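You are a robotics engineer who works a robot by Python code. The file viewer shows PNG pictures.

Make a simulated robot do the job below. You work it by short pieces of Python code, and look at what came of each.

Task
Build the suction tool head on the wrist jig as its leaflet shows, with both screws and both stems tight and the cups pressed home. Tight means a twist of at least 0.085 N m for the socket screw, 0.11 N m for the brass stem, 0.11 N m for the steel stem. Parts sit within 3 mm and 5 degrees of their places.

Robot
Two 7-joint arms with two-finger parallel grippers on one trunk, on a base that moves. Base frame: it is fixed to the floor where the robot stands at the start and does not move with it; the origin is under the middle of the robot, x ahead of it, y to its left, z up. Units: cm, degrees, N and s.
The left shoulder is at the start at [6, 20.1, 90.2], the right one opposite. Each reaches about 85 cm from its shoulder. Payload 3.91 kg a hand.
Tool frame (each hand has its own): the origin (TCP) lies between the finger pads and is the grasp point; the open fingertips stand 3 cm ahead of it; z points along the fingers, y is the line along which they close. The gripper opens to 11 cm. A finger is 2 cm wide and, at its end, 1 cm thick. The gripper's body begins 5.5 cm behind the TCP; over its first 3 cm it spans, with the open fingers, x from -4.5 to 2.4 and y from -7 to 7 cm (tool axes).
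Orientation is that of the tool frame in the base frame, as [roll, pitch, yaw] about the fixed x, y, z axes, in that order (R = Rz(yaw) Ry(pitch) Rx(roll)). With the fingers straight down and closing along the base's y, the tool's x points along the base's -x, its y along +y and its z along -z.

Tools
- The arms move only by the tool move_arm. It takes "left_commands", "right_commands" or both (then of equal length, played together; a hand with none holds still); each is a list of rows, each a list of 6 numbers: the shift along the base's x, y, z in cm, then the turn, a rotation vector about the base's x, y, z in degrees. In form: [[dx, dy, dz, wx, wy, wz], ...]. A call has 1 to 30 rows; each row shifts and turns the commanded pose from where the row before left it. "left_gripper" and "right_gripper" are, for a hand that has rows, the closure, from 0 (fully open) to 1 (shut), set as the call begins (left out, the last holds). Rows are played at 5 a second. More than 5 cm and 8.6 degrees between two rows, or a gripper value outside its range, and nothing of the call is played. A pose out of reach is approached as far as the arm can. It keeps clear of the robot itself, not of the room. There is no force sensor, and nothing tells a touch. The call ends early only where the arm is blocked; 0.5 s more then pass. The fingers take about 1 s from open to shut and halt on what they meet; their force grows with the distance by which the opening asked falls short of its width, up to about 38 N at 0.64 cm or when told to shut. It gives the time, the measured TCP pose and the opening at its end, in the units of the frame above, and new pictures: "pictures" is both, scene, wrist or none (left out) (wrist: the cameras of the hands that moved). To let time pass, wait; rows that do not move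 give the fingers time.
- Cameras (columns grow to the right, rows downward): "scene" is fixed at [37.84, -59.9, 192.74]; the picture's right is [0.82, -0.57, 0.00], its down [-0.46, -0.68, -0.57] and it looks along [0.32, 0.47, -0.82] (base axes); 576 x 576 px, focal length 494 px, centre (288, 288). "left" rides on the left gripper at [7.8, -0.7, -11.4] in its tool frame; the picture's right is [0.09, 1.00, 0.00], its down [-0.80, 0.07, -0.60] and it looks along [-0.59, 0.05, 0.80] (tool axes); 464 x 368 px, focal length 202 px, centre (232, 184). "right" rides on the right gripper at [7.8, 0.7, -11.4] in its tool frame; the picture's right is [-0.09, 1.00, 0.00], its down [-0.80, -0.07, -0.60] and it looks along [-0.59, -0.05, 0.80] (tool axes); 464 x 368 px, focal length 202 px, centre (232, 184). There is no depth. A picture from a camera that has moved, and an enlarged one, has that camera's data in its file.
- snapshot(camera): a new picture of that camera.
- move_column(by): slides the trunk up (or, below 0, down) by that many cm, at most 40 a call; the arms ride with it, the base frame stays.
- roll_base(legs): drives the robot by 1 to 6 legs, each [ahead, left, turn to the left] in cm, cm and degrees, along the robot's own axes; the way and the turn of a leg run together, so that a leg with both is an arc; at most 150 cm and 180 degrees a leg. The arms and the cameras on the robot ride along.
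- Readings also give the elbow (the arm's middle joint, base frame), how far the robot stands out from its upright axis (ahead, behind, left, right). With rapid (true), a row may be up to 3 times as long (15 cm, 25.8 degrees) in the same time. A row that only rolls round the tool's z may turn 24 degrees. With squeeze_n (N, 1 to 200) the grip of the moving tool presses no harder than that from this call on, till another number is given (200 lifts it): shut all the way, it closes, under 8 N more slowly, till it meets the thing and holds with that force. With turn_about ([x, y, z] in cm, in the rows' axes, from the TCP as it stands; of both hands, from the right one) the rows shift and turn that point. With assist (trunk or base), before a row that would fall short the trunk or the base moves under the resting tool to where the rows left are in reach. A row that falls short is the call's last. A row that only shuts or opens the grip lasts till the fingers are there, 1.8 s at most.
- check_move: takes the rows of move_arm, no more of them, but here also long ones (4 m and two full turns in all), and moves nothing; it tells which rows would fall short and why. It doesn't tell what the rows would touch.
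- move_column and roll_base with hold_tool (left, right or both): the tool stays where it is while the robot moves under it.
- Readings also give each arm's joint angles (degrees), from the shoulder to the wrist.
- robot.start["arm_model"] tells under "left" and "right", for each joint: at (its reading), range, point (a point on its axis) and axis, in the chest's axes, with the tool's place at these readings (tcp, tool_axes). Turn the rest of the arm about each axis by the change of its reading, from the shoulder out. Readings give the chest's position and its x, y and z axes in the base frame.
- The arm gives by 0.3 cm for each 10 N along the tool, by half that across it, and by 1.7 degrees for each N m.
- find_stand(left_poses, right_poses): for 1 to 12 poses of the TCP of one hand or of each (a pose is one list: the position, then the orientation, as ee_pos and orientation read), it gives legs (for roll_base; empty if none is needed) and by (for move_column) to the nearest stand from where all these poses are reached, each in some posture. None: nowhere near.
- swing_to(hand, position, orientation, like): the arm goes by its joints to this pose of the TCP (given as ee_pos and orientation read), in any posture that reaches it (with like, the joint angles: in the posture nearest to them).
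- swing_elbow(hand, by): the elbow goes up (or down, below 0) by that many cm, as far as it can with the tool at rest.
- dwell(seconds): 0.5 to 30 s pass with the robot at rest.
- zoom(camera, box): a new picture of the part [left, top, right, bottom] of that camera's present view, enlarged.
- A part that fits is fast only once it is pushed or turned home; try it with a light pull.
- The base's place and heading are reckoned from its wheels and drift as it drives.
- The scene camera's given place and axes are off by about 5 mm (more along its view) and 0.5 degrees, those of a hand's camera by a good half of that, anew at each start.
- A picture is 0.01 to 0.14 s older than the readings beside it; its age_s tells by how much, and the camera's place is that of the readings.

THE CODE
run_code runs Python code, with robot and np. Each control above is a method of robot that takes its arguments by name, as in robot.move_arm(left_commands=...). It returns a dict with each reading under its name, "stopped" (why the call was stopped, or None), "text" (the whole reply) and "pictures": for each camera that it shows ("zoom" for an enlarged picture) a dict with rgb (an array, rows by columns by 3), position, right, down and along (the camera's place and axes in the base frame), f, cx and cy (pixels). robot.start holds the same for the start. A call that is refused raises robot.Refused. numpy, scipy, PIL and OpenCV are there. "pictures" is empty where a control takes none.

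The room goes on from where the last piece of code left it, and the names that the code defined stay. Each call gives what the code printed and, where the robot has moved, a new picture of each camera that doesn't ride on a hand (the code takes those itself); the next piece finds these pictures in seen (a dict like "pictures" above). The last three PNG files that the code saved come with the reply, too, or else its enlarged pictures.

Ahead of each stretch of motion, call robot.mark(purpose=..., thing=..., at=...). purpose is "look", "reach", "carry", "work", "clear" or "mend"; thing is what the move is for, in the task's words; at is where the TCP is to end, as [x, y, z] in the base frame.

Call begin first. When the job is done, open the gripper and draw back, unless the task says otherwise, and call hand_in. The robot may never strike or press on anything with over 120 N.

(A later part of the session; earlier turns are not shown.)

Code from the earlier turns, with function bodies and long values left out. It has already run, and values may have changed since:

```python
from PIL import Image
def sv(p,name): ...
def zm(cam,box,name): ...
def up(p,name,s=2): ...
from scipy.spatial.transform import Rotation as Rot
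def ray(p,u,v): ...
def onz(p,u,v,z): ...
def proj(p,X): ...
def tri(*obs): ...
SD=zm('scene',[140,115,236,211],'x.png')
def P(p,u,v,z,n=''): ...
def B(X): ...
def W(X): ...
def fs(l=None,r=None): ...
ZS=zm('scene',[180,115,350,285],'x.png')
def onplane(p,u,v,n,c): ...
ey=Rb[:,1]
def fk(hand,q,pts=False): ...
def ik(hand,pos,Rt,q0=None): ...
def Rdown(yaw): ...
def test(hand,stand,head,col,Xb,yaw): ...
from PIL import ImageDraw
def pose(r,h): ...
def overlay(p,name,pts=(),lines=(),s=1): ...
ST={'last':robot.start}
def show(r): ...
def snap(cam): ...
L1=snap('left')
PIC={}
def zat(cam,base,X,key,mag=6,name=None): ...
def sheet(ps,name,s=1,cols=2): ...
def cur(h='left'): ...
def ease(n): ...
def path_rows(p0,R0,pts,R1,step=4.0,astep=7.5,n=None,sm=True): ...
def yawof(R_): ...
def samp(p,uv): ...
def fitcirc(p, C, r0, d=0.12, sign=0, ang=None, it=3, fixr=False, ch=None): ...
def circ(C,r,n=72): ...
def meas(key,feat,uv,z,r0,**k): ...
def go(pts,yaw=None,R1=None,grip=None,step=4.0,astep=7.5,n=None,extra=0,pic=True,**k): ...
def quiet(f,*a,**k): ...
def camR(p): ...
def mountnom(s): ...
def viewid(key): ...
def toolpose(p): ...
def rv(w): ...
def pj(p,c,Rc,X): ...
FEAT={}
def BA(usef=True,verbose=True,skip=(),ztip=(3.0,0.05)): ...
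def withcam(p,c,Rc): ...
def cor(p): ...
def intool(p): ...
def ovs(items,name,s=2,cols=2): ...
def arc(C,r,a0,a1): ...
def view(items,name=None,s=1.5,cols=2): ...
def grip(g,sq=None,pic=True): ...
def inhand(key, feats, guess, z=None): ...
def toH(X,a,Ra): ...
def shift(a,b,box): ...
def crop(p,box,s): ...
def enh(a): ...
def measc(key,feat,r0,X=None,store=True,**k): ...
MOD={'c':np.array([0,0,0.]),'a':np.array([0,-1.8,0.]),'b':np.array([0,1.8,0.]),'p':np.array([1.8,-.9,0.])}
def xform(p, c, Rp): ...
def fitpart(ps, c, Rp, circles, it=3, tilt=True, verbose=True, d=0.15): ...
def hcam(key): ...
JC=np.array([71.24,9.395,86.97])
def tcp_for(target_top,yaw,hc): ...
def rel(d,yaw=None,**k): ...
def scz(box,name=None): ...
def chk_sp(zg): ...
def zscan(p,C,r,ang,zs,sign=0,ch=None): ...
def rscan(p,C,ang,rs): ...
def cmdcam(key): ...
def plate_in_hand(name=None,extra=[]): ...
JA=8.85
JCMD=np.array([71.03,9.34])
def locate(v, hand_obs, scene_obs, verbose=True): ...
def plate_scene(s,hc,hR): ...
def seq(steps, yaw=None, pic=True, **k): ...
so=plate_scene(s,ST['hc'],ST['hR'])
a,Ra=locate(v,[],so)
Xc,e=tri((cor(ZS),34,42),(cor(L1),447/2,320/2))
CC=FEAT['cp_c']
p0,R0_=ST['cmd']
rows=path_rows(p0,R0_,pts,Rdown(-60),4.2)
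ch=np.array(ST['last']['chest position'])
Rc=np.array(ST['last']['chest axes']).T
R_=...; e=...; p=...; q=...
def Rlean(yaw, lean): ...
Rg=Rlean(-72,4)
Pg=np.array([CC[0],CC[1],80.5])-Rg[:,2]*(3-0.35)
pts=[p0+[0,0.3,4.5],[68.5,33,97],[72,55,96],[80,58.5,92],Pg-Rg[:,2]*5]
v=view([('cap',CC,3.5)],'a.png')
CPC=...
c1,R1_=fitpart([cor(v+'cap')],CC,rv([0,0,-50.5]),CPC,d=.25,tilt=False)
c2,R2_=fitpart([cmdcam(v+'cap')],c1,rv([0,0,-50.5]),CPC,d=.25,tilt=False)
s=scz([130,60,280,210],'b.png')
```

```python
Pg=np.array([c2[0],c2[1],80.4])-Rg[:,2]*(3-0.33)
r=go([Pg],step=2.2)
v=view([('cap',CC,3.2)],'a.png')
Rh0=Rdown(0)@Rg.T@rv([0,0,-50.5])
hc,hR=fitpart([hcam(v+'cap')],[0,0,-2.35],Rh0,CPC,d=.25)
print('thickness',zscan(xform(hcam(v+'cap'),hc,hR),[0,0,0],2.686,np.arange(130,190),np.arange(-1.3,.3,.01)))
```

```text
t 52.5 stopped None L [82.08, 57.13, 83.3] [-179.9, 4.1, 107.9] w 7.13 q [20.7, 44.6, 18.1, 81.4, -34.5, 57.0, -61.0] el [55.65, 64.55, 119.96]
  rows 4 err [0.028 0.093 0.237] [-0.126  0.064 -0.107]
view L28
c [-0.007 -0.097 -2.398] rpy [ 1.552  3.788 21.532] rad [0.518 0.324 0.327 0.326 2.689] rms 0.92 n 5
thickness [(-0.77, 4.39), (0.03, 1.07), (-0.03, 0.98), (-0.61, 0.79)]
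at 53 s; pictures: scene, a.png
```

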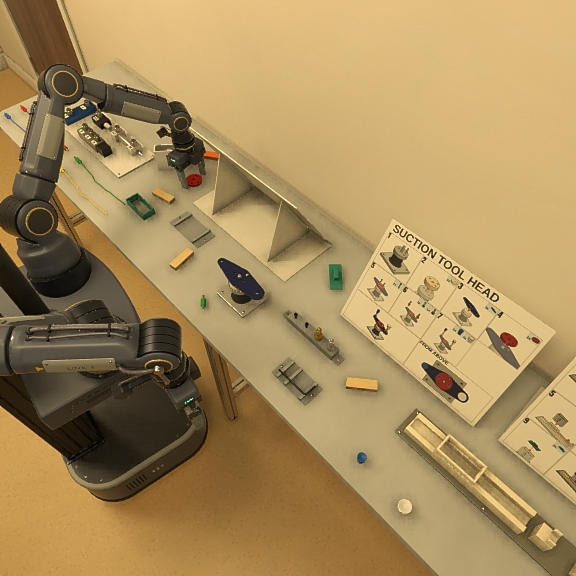

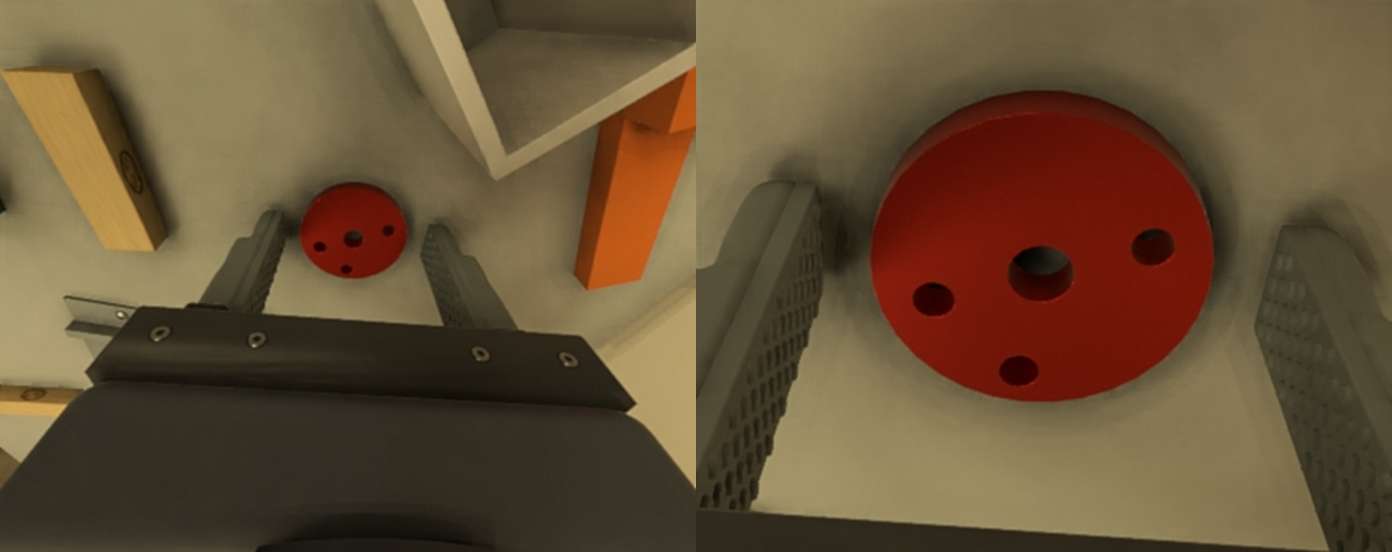

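```python
def cap_in_hand(name=None,extra=[]):
    a_,Ra=cur();X=a_+Ra@Rdown(0).T@ST['hc']
    v=view([('cap',X,3.4)]+extra,name)
    ST['hc'],ST['hR']=fitpart([hcam(v+'cap')],ST['hc'],ST['hR'],CPC,d=.15);return v
CPC=[(C,r_,kw,sg) for (C,_,kw,sg),r_ in zip(CPC,(.518,.324,.327,.326,2.689))]
ST['hc'],ST['hR']=hc+[0,.09,.1],hR
r=seq([[-.08,-.03,-.11]],pic=False)
r=grip(1.0,10)
v=cap_in_hand()
r=rel(-Rg[:,2]*1.5,n=3)
v=cap_in_hand('a.png')
```

```text
t 53.0 stopped None L [82.04, 57.09, 83.17] [-179.9, 4.1, 107.9] w 7.13 q [20.7, 44.4, 18.0, 81.8, -34.5, 56.7, -61.0] el [55.46, 64.61, 120.02]
  rows 1 err [0.068 0.083 0.217] [-0.126  0.064 -0.107]
t 55.0 stopped None L [82.08, 57.14, 83.19] [-179.8, 4.2, 107.7] w 5.35 q [21.0, 44.4, 18.1, 81.8, -34.3, 56.6, -61.3] el [55.46, 64.61, 120.02]
view L29
c [ 0.097 -0.009 -2.328] rpy [ 1.757  3.773 21.6  ] rad [0.519 0.324 0.329 0.327 2.689] rms 0.95 n 5
t 55.9 stopped None L [81.88, 57.12, 84.56] [-179.9, 4.4, 107.9] w 5.35 q [20.7, 42.9, 18.5, 81.9, -33.7, 58.0, -61.4] el [55.03, 64.37, 120.99]
  rows 3 err [-0.06   0.014  0.11 ] [-0.411 -0.028 -0.107]
view L30
c [ 0.103 -0.011 -2.342] rpy [ 2.016  3.608 21.764] rad [0.515 0.331 0.327 0.329 2.687] rms 0.99 n 5
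at 56 s; pictures: scene, a.png
```

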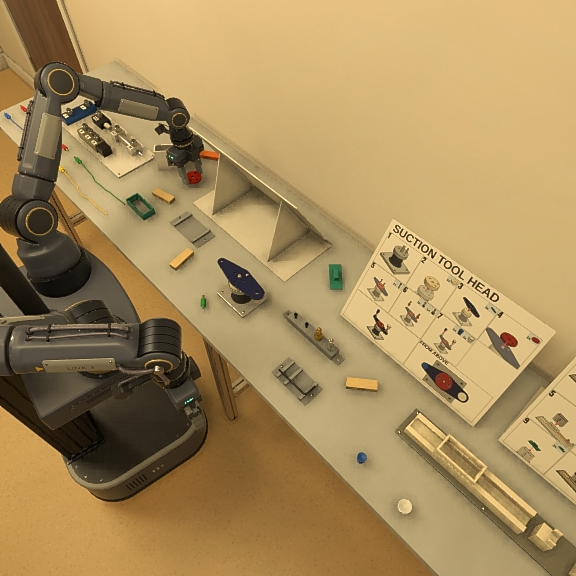

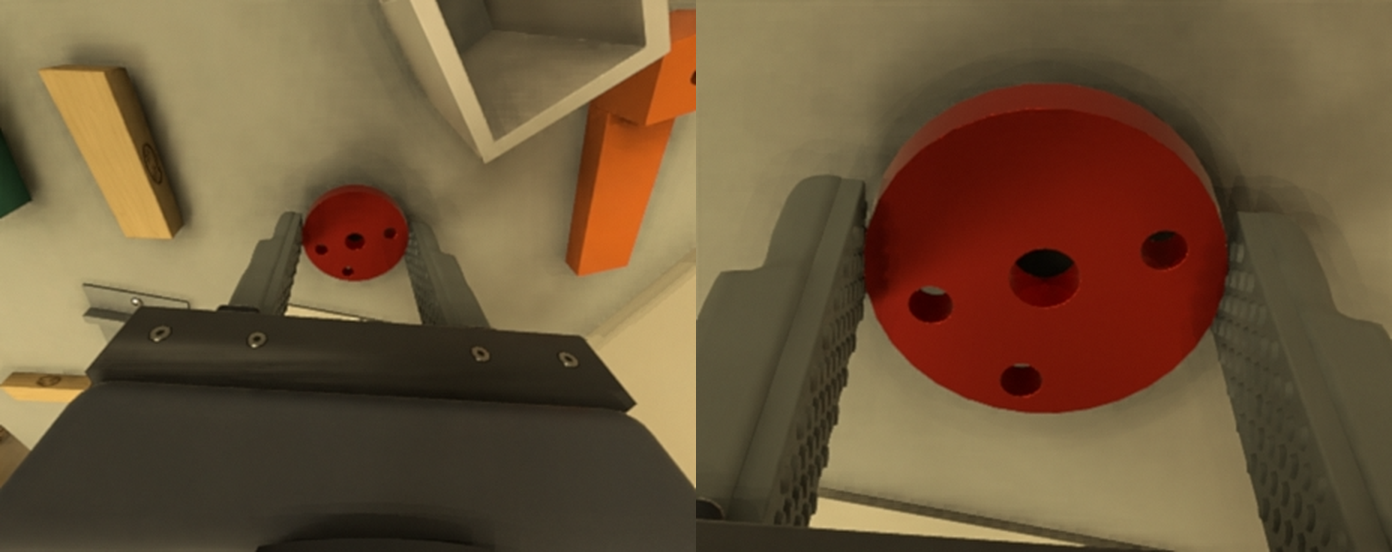

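```python
RH=rv([0,0,JA])@ST['hR'].T;Rp_=RH@Rdown(0)
Ph=np.array([JCMD[0]-.03,JCMD[1]+.03,91.2])-RH@ST['hc'];print(Ph,Rot.from_matrix(Rp_).as_euler('xyz',degrees=True))
robot.mark(purpose='carry',thing='red cap',at=[float(Ph[0]),float(Ph[1]),92.4])
p0=ST['cmd'][0]
r=go([p0+[-1,.8,5],[75,56,95],[68,42,97],[69,22,97],[Ph[0],Ph[1]+1,96],Ph],R1=Rp_,step=3.8)
JC=np.array([71.11,9.41,87.0]);PLT=np.array([71.11,9.41,89.25]);Rz=rv([0,0,JA])
HN=PLT+Rz@[0,7.2,0];HW=PLT+Rz@[0,-6.8,0]
v=cap_in_hand('a.png',[('hn',HN,5),('hw',HW,5)])
s=scz([195,235,291,331],'b.png')
```

```text
[70.744  9.462 93.529] [-179.463    4.098  167.168]
t 60.2 stopped None L [70.62, 9.55, 94.0] [-179.3, 3.9, 167.3] w 5.35 q [-40.8, 59.0, 16.0, 66.5, -30.0, 71.0, 50.7] el [55.41, 36.72, 122.97]
  rows 19 err [-0.124  0.088  0.471] [-0.115  0.229  0.12 ]
view L31
c [ 0.088 -0.005 -2.306] rpy [ 1.739  4.082 21.697] rad [0.52  0.329 0.33  0.332 2.689] rms 0.98 n 5
at 60 s; pictures: scene, a.png, b.png
```

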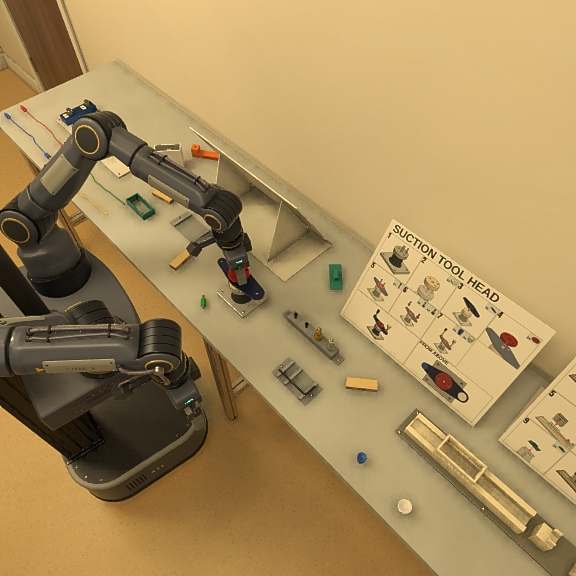

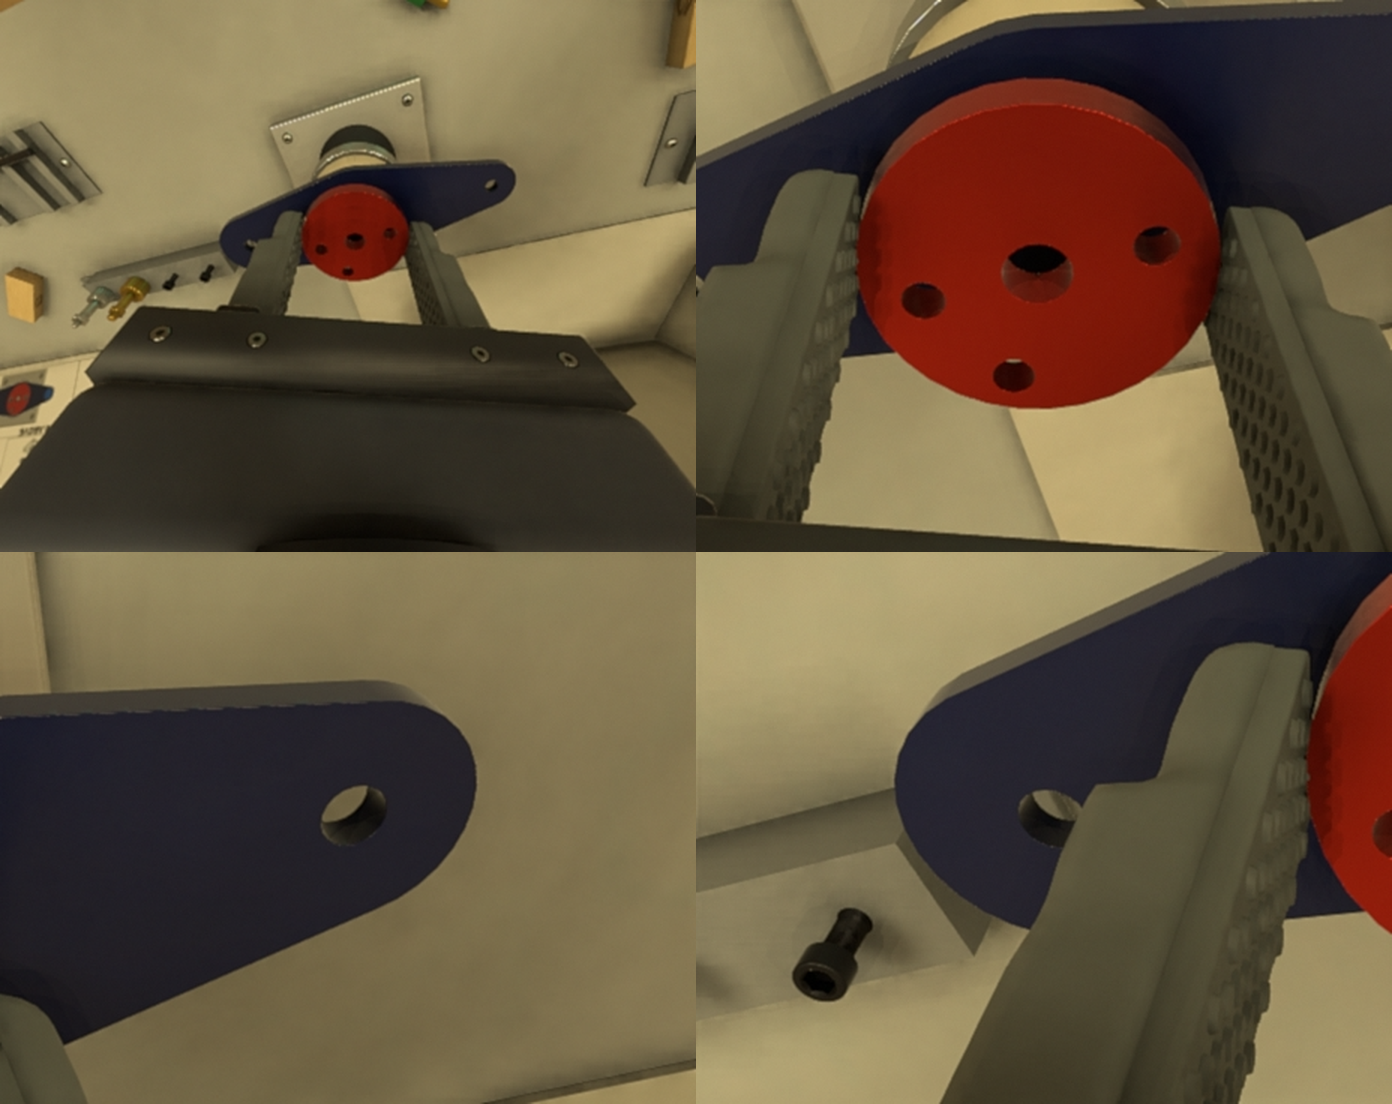

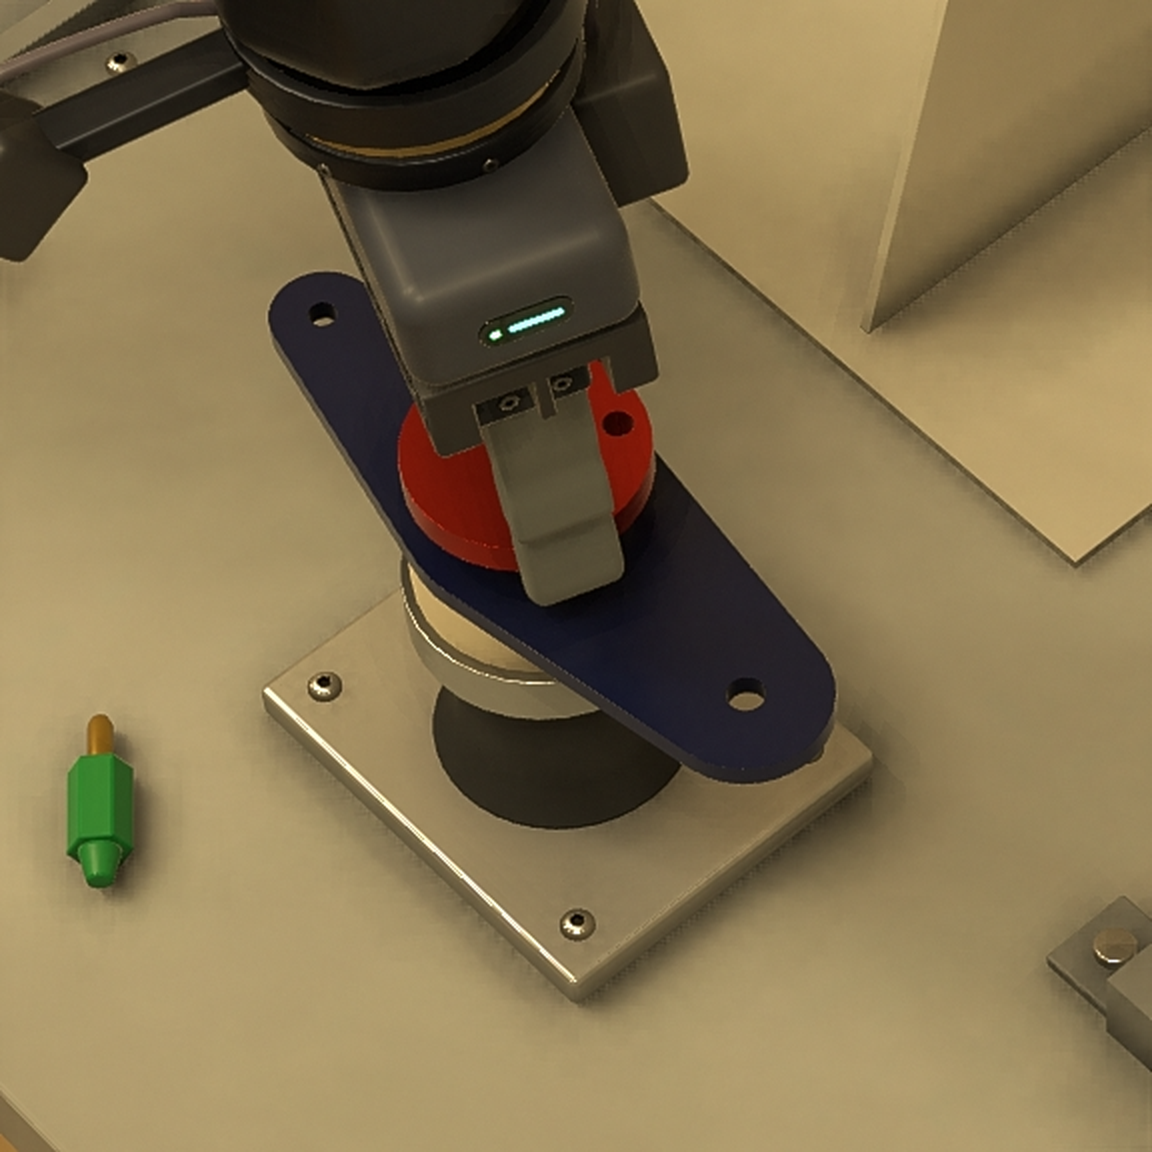

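```python
fn_=fitcirc(cor(s),HN,.32,d=.15,sign=1,ch=(-1,-1,1.5));fw_=fitcirc(cor(s),HW,.42,d=.15,sign=1,ch=(-1,-1,1.5));print(fn_['C'],fn_['r'],fn_['n'],fw_['C'],fw_['r'],fw_['n'],HN,HW)
def plate_obs(v,ends=('hn','hw'),ang={}):
    ho=[];its=[]
    for n,X,r0 in(('hn',HN,.321),('hw',HW,.42)):
        if n not in ends:continue
        p=cor(v+n);f=fitcirc(p,X,r0,d=.2,sign=1,ch=(-1,-1,1.5),ang=ang.get(n),it=1,fixr=True)
        f=fitcirc(p,f['C'],r0,d=.06,sign=0,ang=ang.get(n),fixr=True);print(n,f['C'],f['n'],round(f['sd'],3));ho.append((v+n,*f['uv'],X));its.append((p,list(f['E']),[circ(f['C'],r0)]))
    return ho,its
def cap_loc(v,s):
    ho,its=plate_obs(v,ang={'hw':np.arange(130,370,4)})
    a,Ra=locate(v,ho,[],False);Xh=ST['hc']+ST['hR']@MOD['p']
    f=fitcirc(cor(s),a+Ra@Rdown(0).T@Xh,.33,d=.15,sign=1,ch=(1,-1,0));print('scene pinhole',f['C'],f['n'],'hand only',a+Ra@Rdown(0).T@Xh)
    a,Ra=locate(v,ho,[(s,*f['uv'],Xh)])
    cw=a+Ra@Rdown(0).T@ST['hc'];print('cap',cw,Rot.from_matrix(Ra@Rdown(0).T@ST['hR']).as_euler('xyz',degrees=True),'offset',cw-PLT)
    return its
its=cap_loc(v,s)
def ovs(items,name,s=2,cols=2):
    ims=[]
    for p,pts,lines in items:
        im=Image.fromarray(p['rgb']); im=im.resize((int(im.width*s),int(im.height*s)),Image.LANCZOS); d=ImageDraw.Draw(im)
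        for X in pts:
            u,w=proj(p,X)*s; d.ellipse([u-1,w-1,u+1,w+1],outline=(255,0,255))
        for L in lines: d.line([tuple(x) for x in proj(p,np.array(L))*s],fill=(0,255,0),width=1)
        ims.append(np.array(im))
    sheet(ims,name,1,cols)
ovs(its,'a.png')
```

```text
[69.992 16.537 89.25 ] 0.3561099205856857 45 [72.168  2.698 89.25 ] 0.4247799926468498 47 [70.002 16.524 89.25 ] [72.156  2.691 89.25 ]
hn [69.878 16.562 89.25 ] 65 0.004
hw [72.036  2.846 89.25 ] 51 0.006
scene pinhole [72.9    8.637 91.626] 67 hand only [72.886  8.651 91.626]
tool [70.741  9.344 93.927] -cmd [-0.003 -0.118  0.398] res [ 0.8 -1.1  1.3  0.   0.  -0.4  0.5  0.1 -0.6 -0.1 -0.5  0. ]
cap [70.977  9.262 91.632] [-0.278  0.588  8.837] offset [-0.133 -0.148  2.382]
at 60 s; pictures: a.png
```

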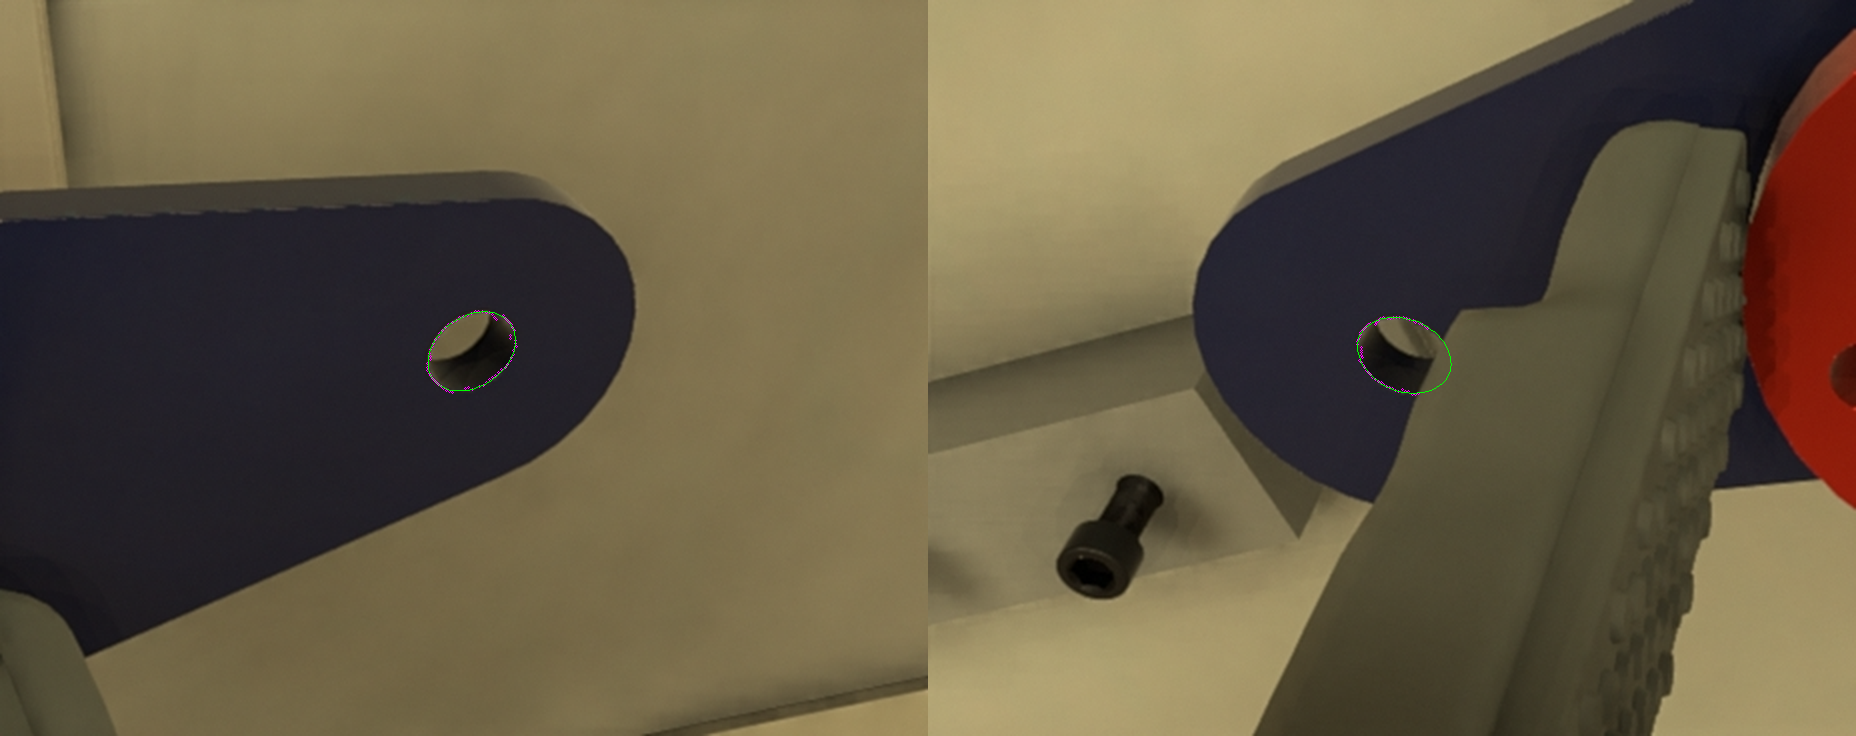

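```python
cb=cor(v+'full')
ra=[zat('left',cb,X,v+n,mag=m) for n,X,m in[('scr',[78.7,-7.5,83.5],6),('stems',[80.3,-15.5,84.5],6),('base',[68,9,81.2],3.5)]]
sheet(ra,'b.png',1.5)
r=seq([[.07,.08,-.25],[.06,.07,-.3],[0,0,-.2]])
v=cap_in_hand('a.png',[('hn',HN,5),('hw',HW,5)])
s=scz([195,235,291,331]);its=cap_loc(v,s)
```

```text
t 61.7 stopped None L [70.81, 9.56, 92.92] [-179.3, 4.0, 167.2] w 5.35 q [-39.6, 59.6, 17.0, 67.5, -31.4, 69.8, 51.3] el [55.87, 36.95, 122.83]
  rows 3 err [-0.064 -0.052  0.141] [-0.137  0.131  0.02 ]
view L32
c [ 0.085 -0.006 -2.303] rpy [ 1.559  3.938 21.573] rad [0.523 0.329 0.33  0.329 2.689] rms 1.00 n 5
hn [69.871 16.486 89.25 ] 65 0.004
hw [72.016  2.743 89.25 ] 56 0.006
scene pinhole [73.111  8.842 90.669] 71 hand only [73.09   8.838 90.669]
tool [70.948  9.544 92.964] -cmd [ 0.073 -0.068  0.185] res [ 1.1  0.   1.1 -0.  -0.1 -0.1  0.2 -0.1 -0.3 -0.1 -0.5  0.4]
cap [71.182  9.458 90.672] [-0.517  0.393  8.648] offset [0.072 0.048 1.422]
at 62 s; pictures: scene, b.png, a.png
```

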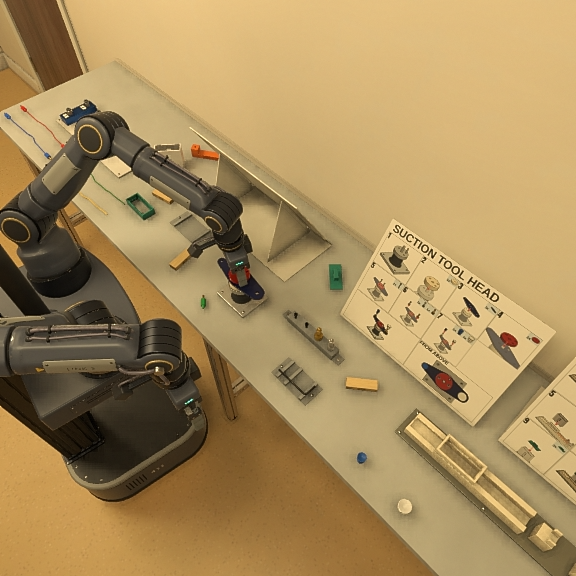

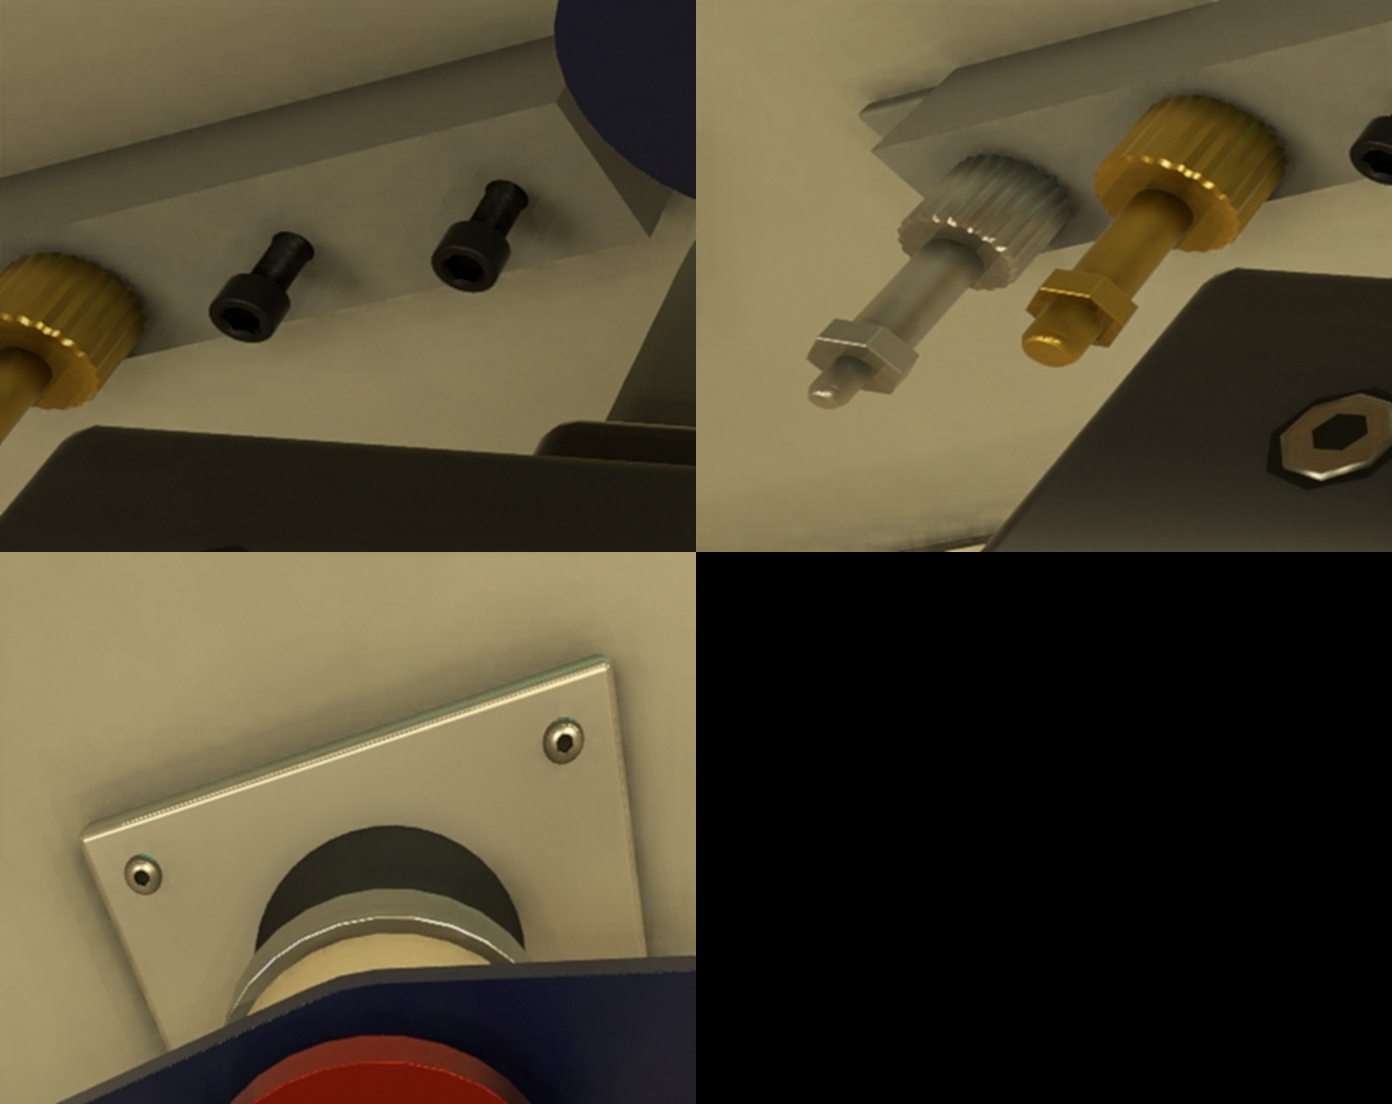

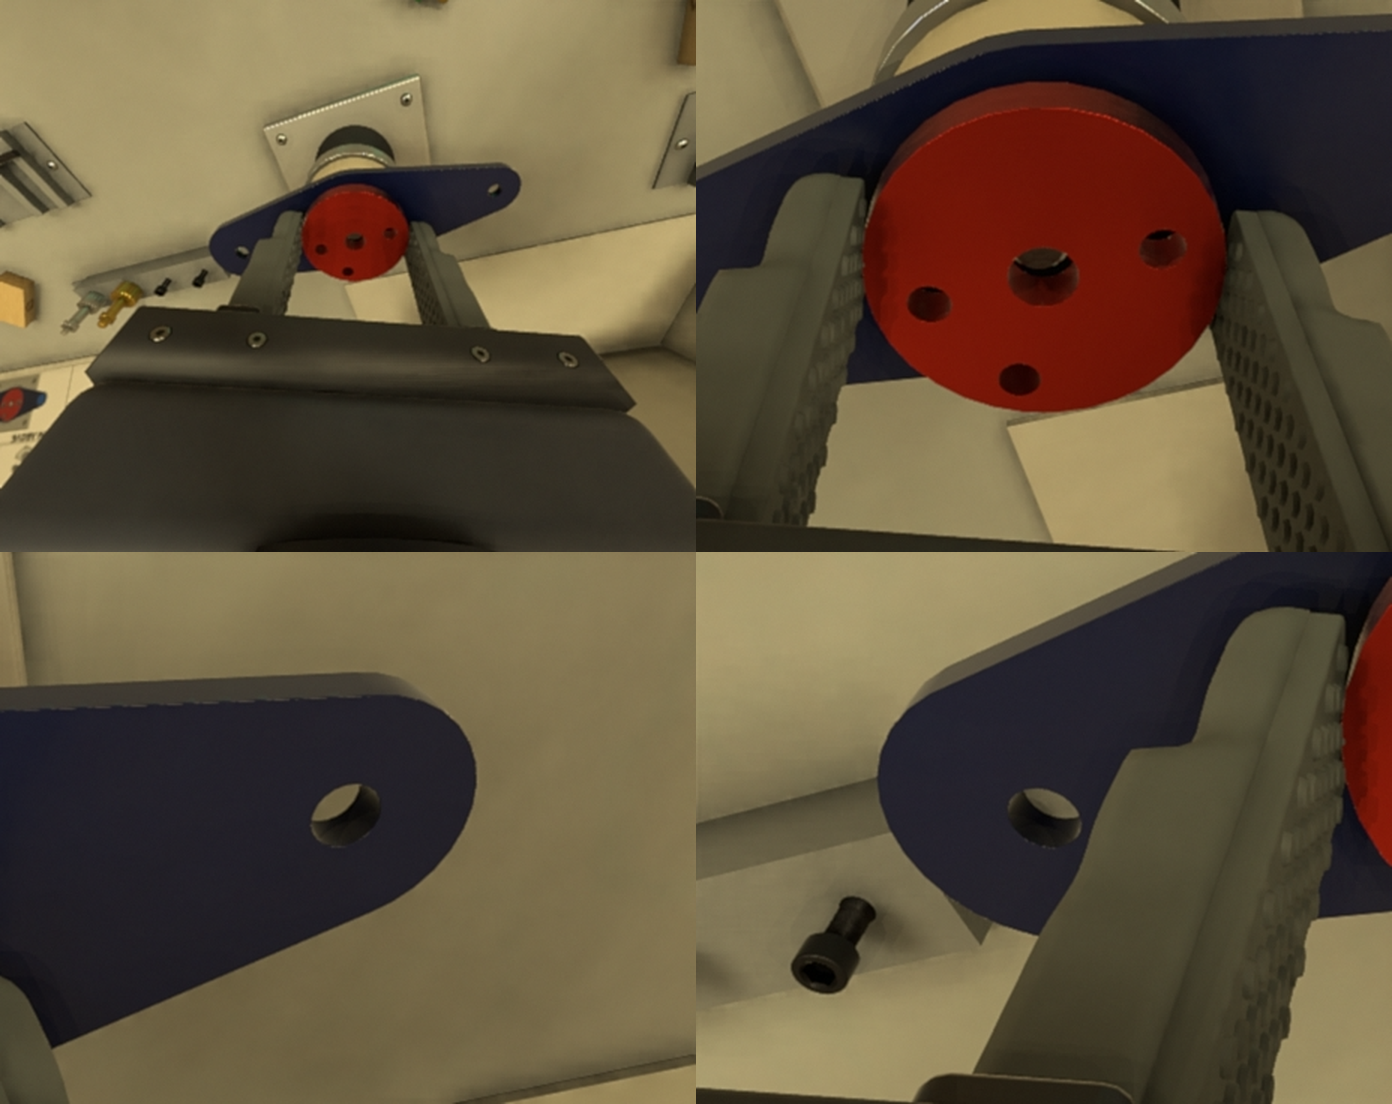

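```python
r=seq([[-.08,-.05,-.1,.2],[0,0,-.25],[0,0,-.22]])
v=cap_in_hand('a.png',[('hn',HN,5),('hw',HW,5)])
s=scz([195,235,291,331]);its=cap_loc(v,s)
```

```text
t 62.8 stopped None L [70.71, 9.62, 92.46] [-179.2, 4.1, 167.3] w 5.35 q [-39.6, 59.8, 16.9, 68.1, -31.6, 68.9, 51.6] el [55.87, 36.95, 122.83]
  rows 3 err [-0.084  0.058  0.251] [-0.256  0.055 -0.087]
view L33
c [ 0.096 -0.007 -2.328] rpy [ 1.488  3.752 21.554] rad [0.524 0.329 0.333 0.325 2.692] rms 0.96 n 5
hn [69.864 16.479 89.25 ] 64 0.006
hw [72.031  2.793 89.25 ] 52 0.006
scene pinhole [72.998  8.804 90.198] 64 hand only [72.995  8.798 90.198]
tool [70.832  9.51  92.511] -cmd [ 0.038 -0.053  0.302] res [ 0.6 -0.3  1.6  0.2 -0.  -0.5  0.2  0.4 -0.4 -0.2  0.   0.2]
cap [71.08   9.418 90.196] [-0.662  0.185  8.666] offset [-0.03   0.008  0.946]
at 63 s; pictures: scene, a.png
```

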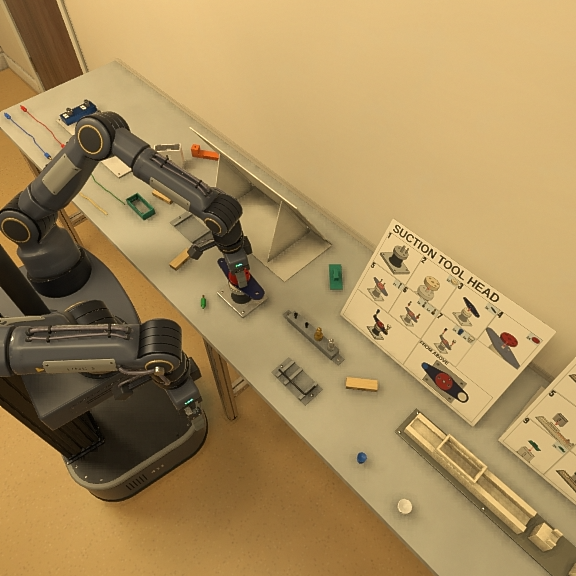

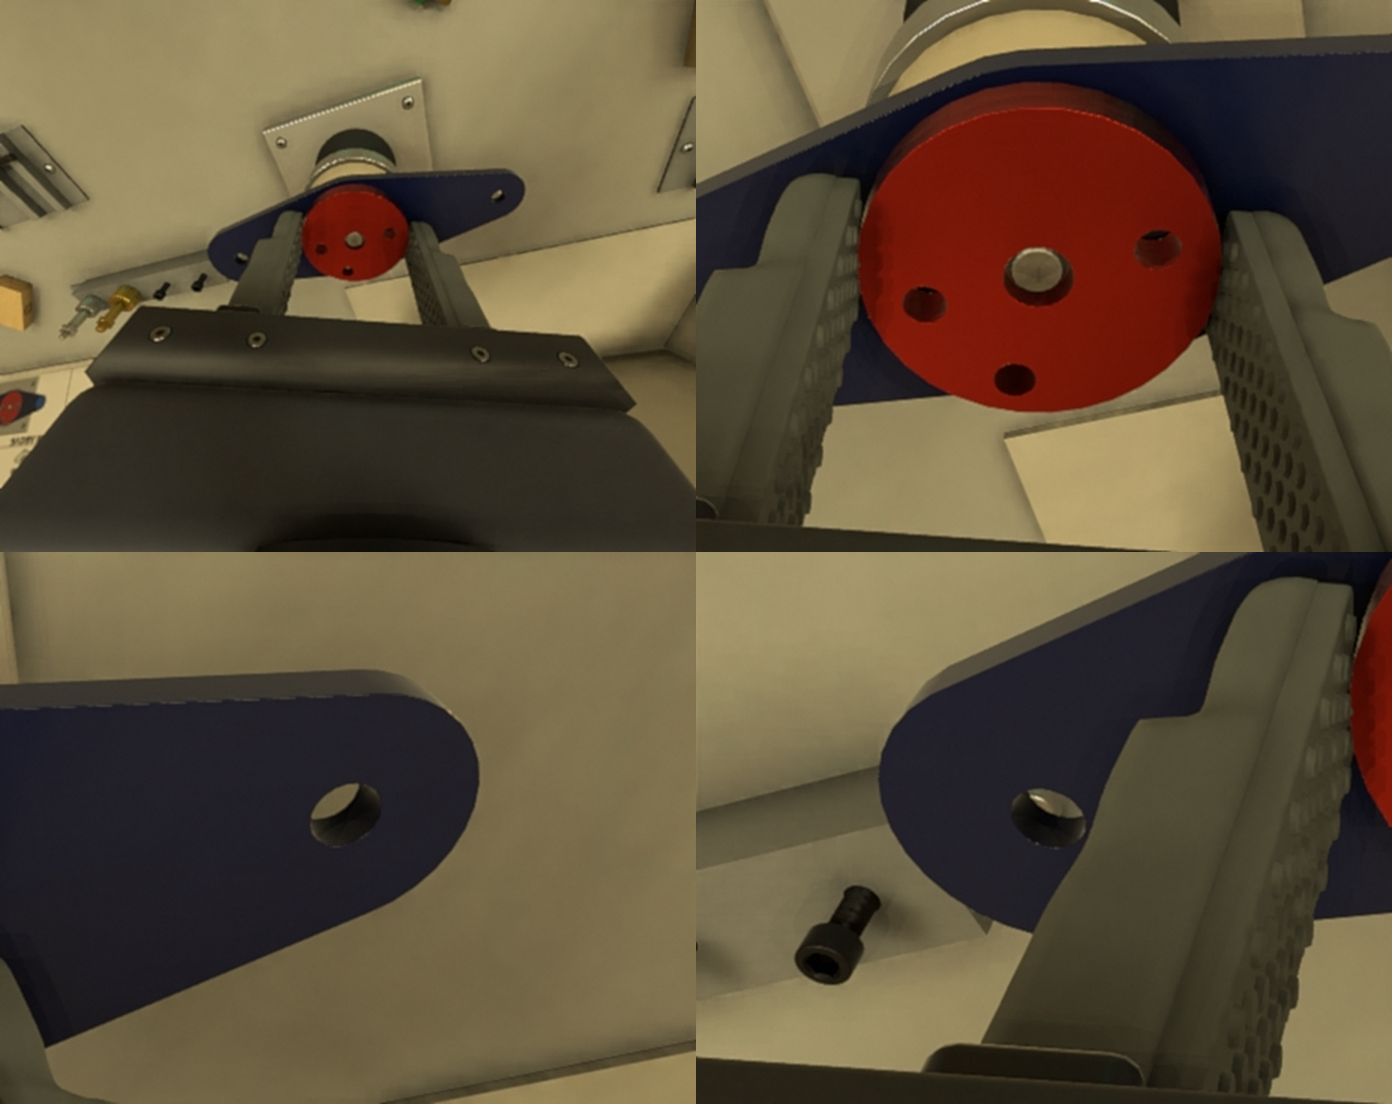

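```python
r=seq([[0.02,0,-.12],[0,0,-.12]],pic=False)
robot.mark(purpose='clear',thing='red cap',at=[70.5,9.5,100.0])
r=grip(0.38)
v=cap_in_hand('a.png',[('hn',HN,5),('hw',HW,5)])
s=scz([195,235,291,331],'b.png');its=cap_loc(v,s)
```

```text
t 63.3 stopped None L [70.68, 9.52, 92.34] [-179.2, 4.1, 167.3] w 5.35 q [-39.5, 59.9, 16.8, 68.1, -31.6, 68.8, 51.6] el [56.26, 37.02, 122.58]
  rows 2 err [-0.134 -0.042  0.371] [-0.256  0.055 -0.087]
t 64.1 stopped None L [70.93, 9.7, 92.32] [-179.3, 4.1, 167.7] w 6.78 q [-39.6, 60.0, 16.6, 68.1, -31.6, 68.8, 52.0] el [56.26, 37.02, 122.58]
view L34
c [ 0.058 -0.059 -2.195] rpy [ 1.23   3.912 20.923] rad [0.523 0.33  0.331 0.326 2.694] rms 0.89 n 5
hn [69.954 16.457 89.25 ] 67 0.006
hw [72.213  2.602 89.25 ] 39 0.016
scene pinhole [73.092  8.859 89.967] 49 hand only [73.005  8.834 89.967]
tool [70.929  9.594 92.15 ] -cmd [0.115 0.031 0.181] res [ 0.5  0.8 -0.3  0.8  0.1 -1.1  0.3 -0.2 -0.8 -2.2 -1.9  2. ]
cap [71.12   9.47  89.965] [-0.702  0.317  8.279] offset [0.01  0.06  0.715]
at 64 s; pictures: scene, a.png, b.png
```

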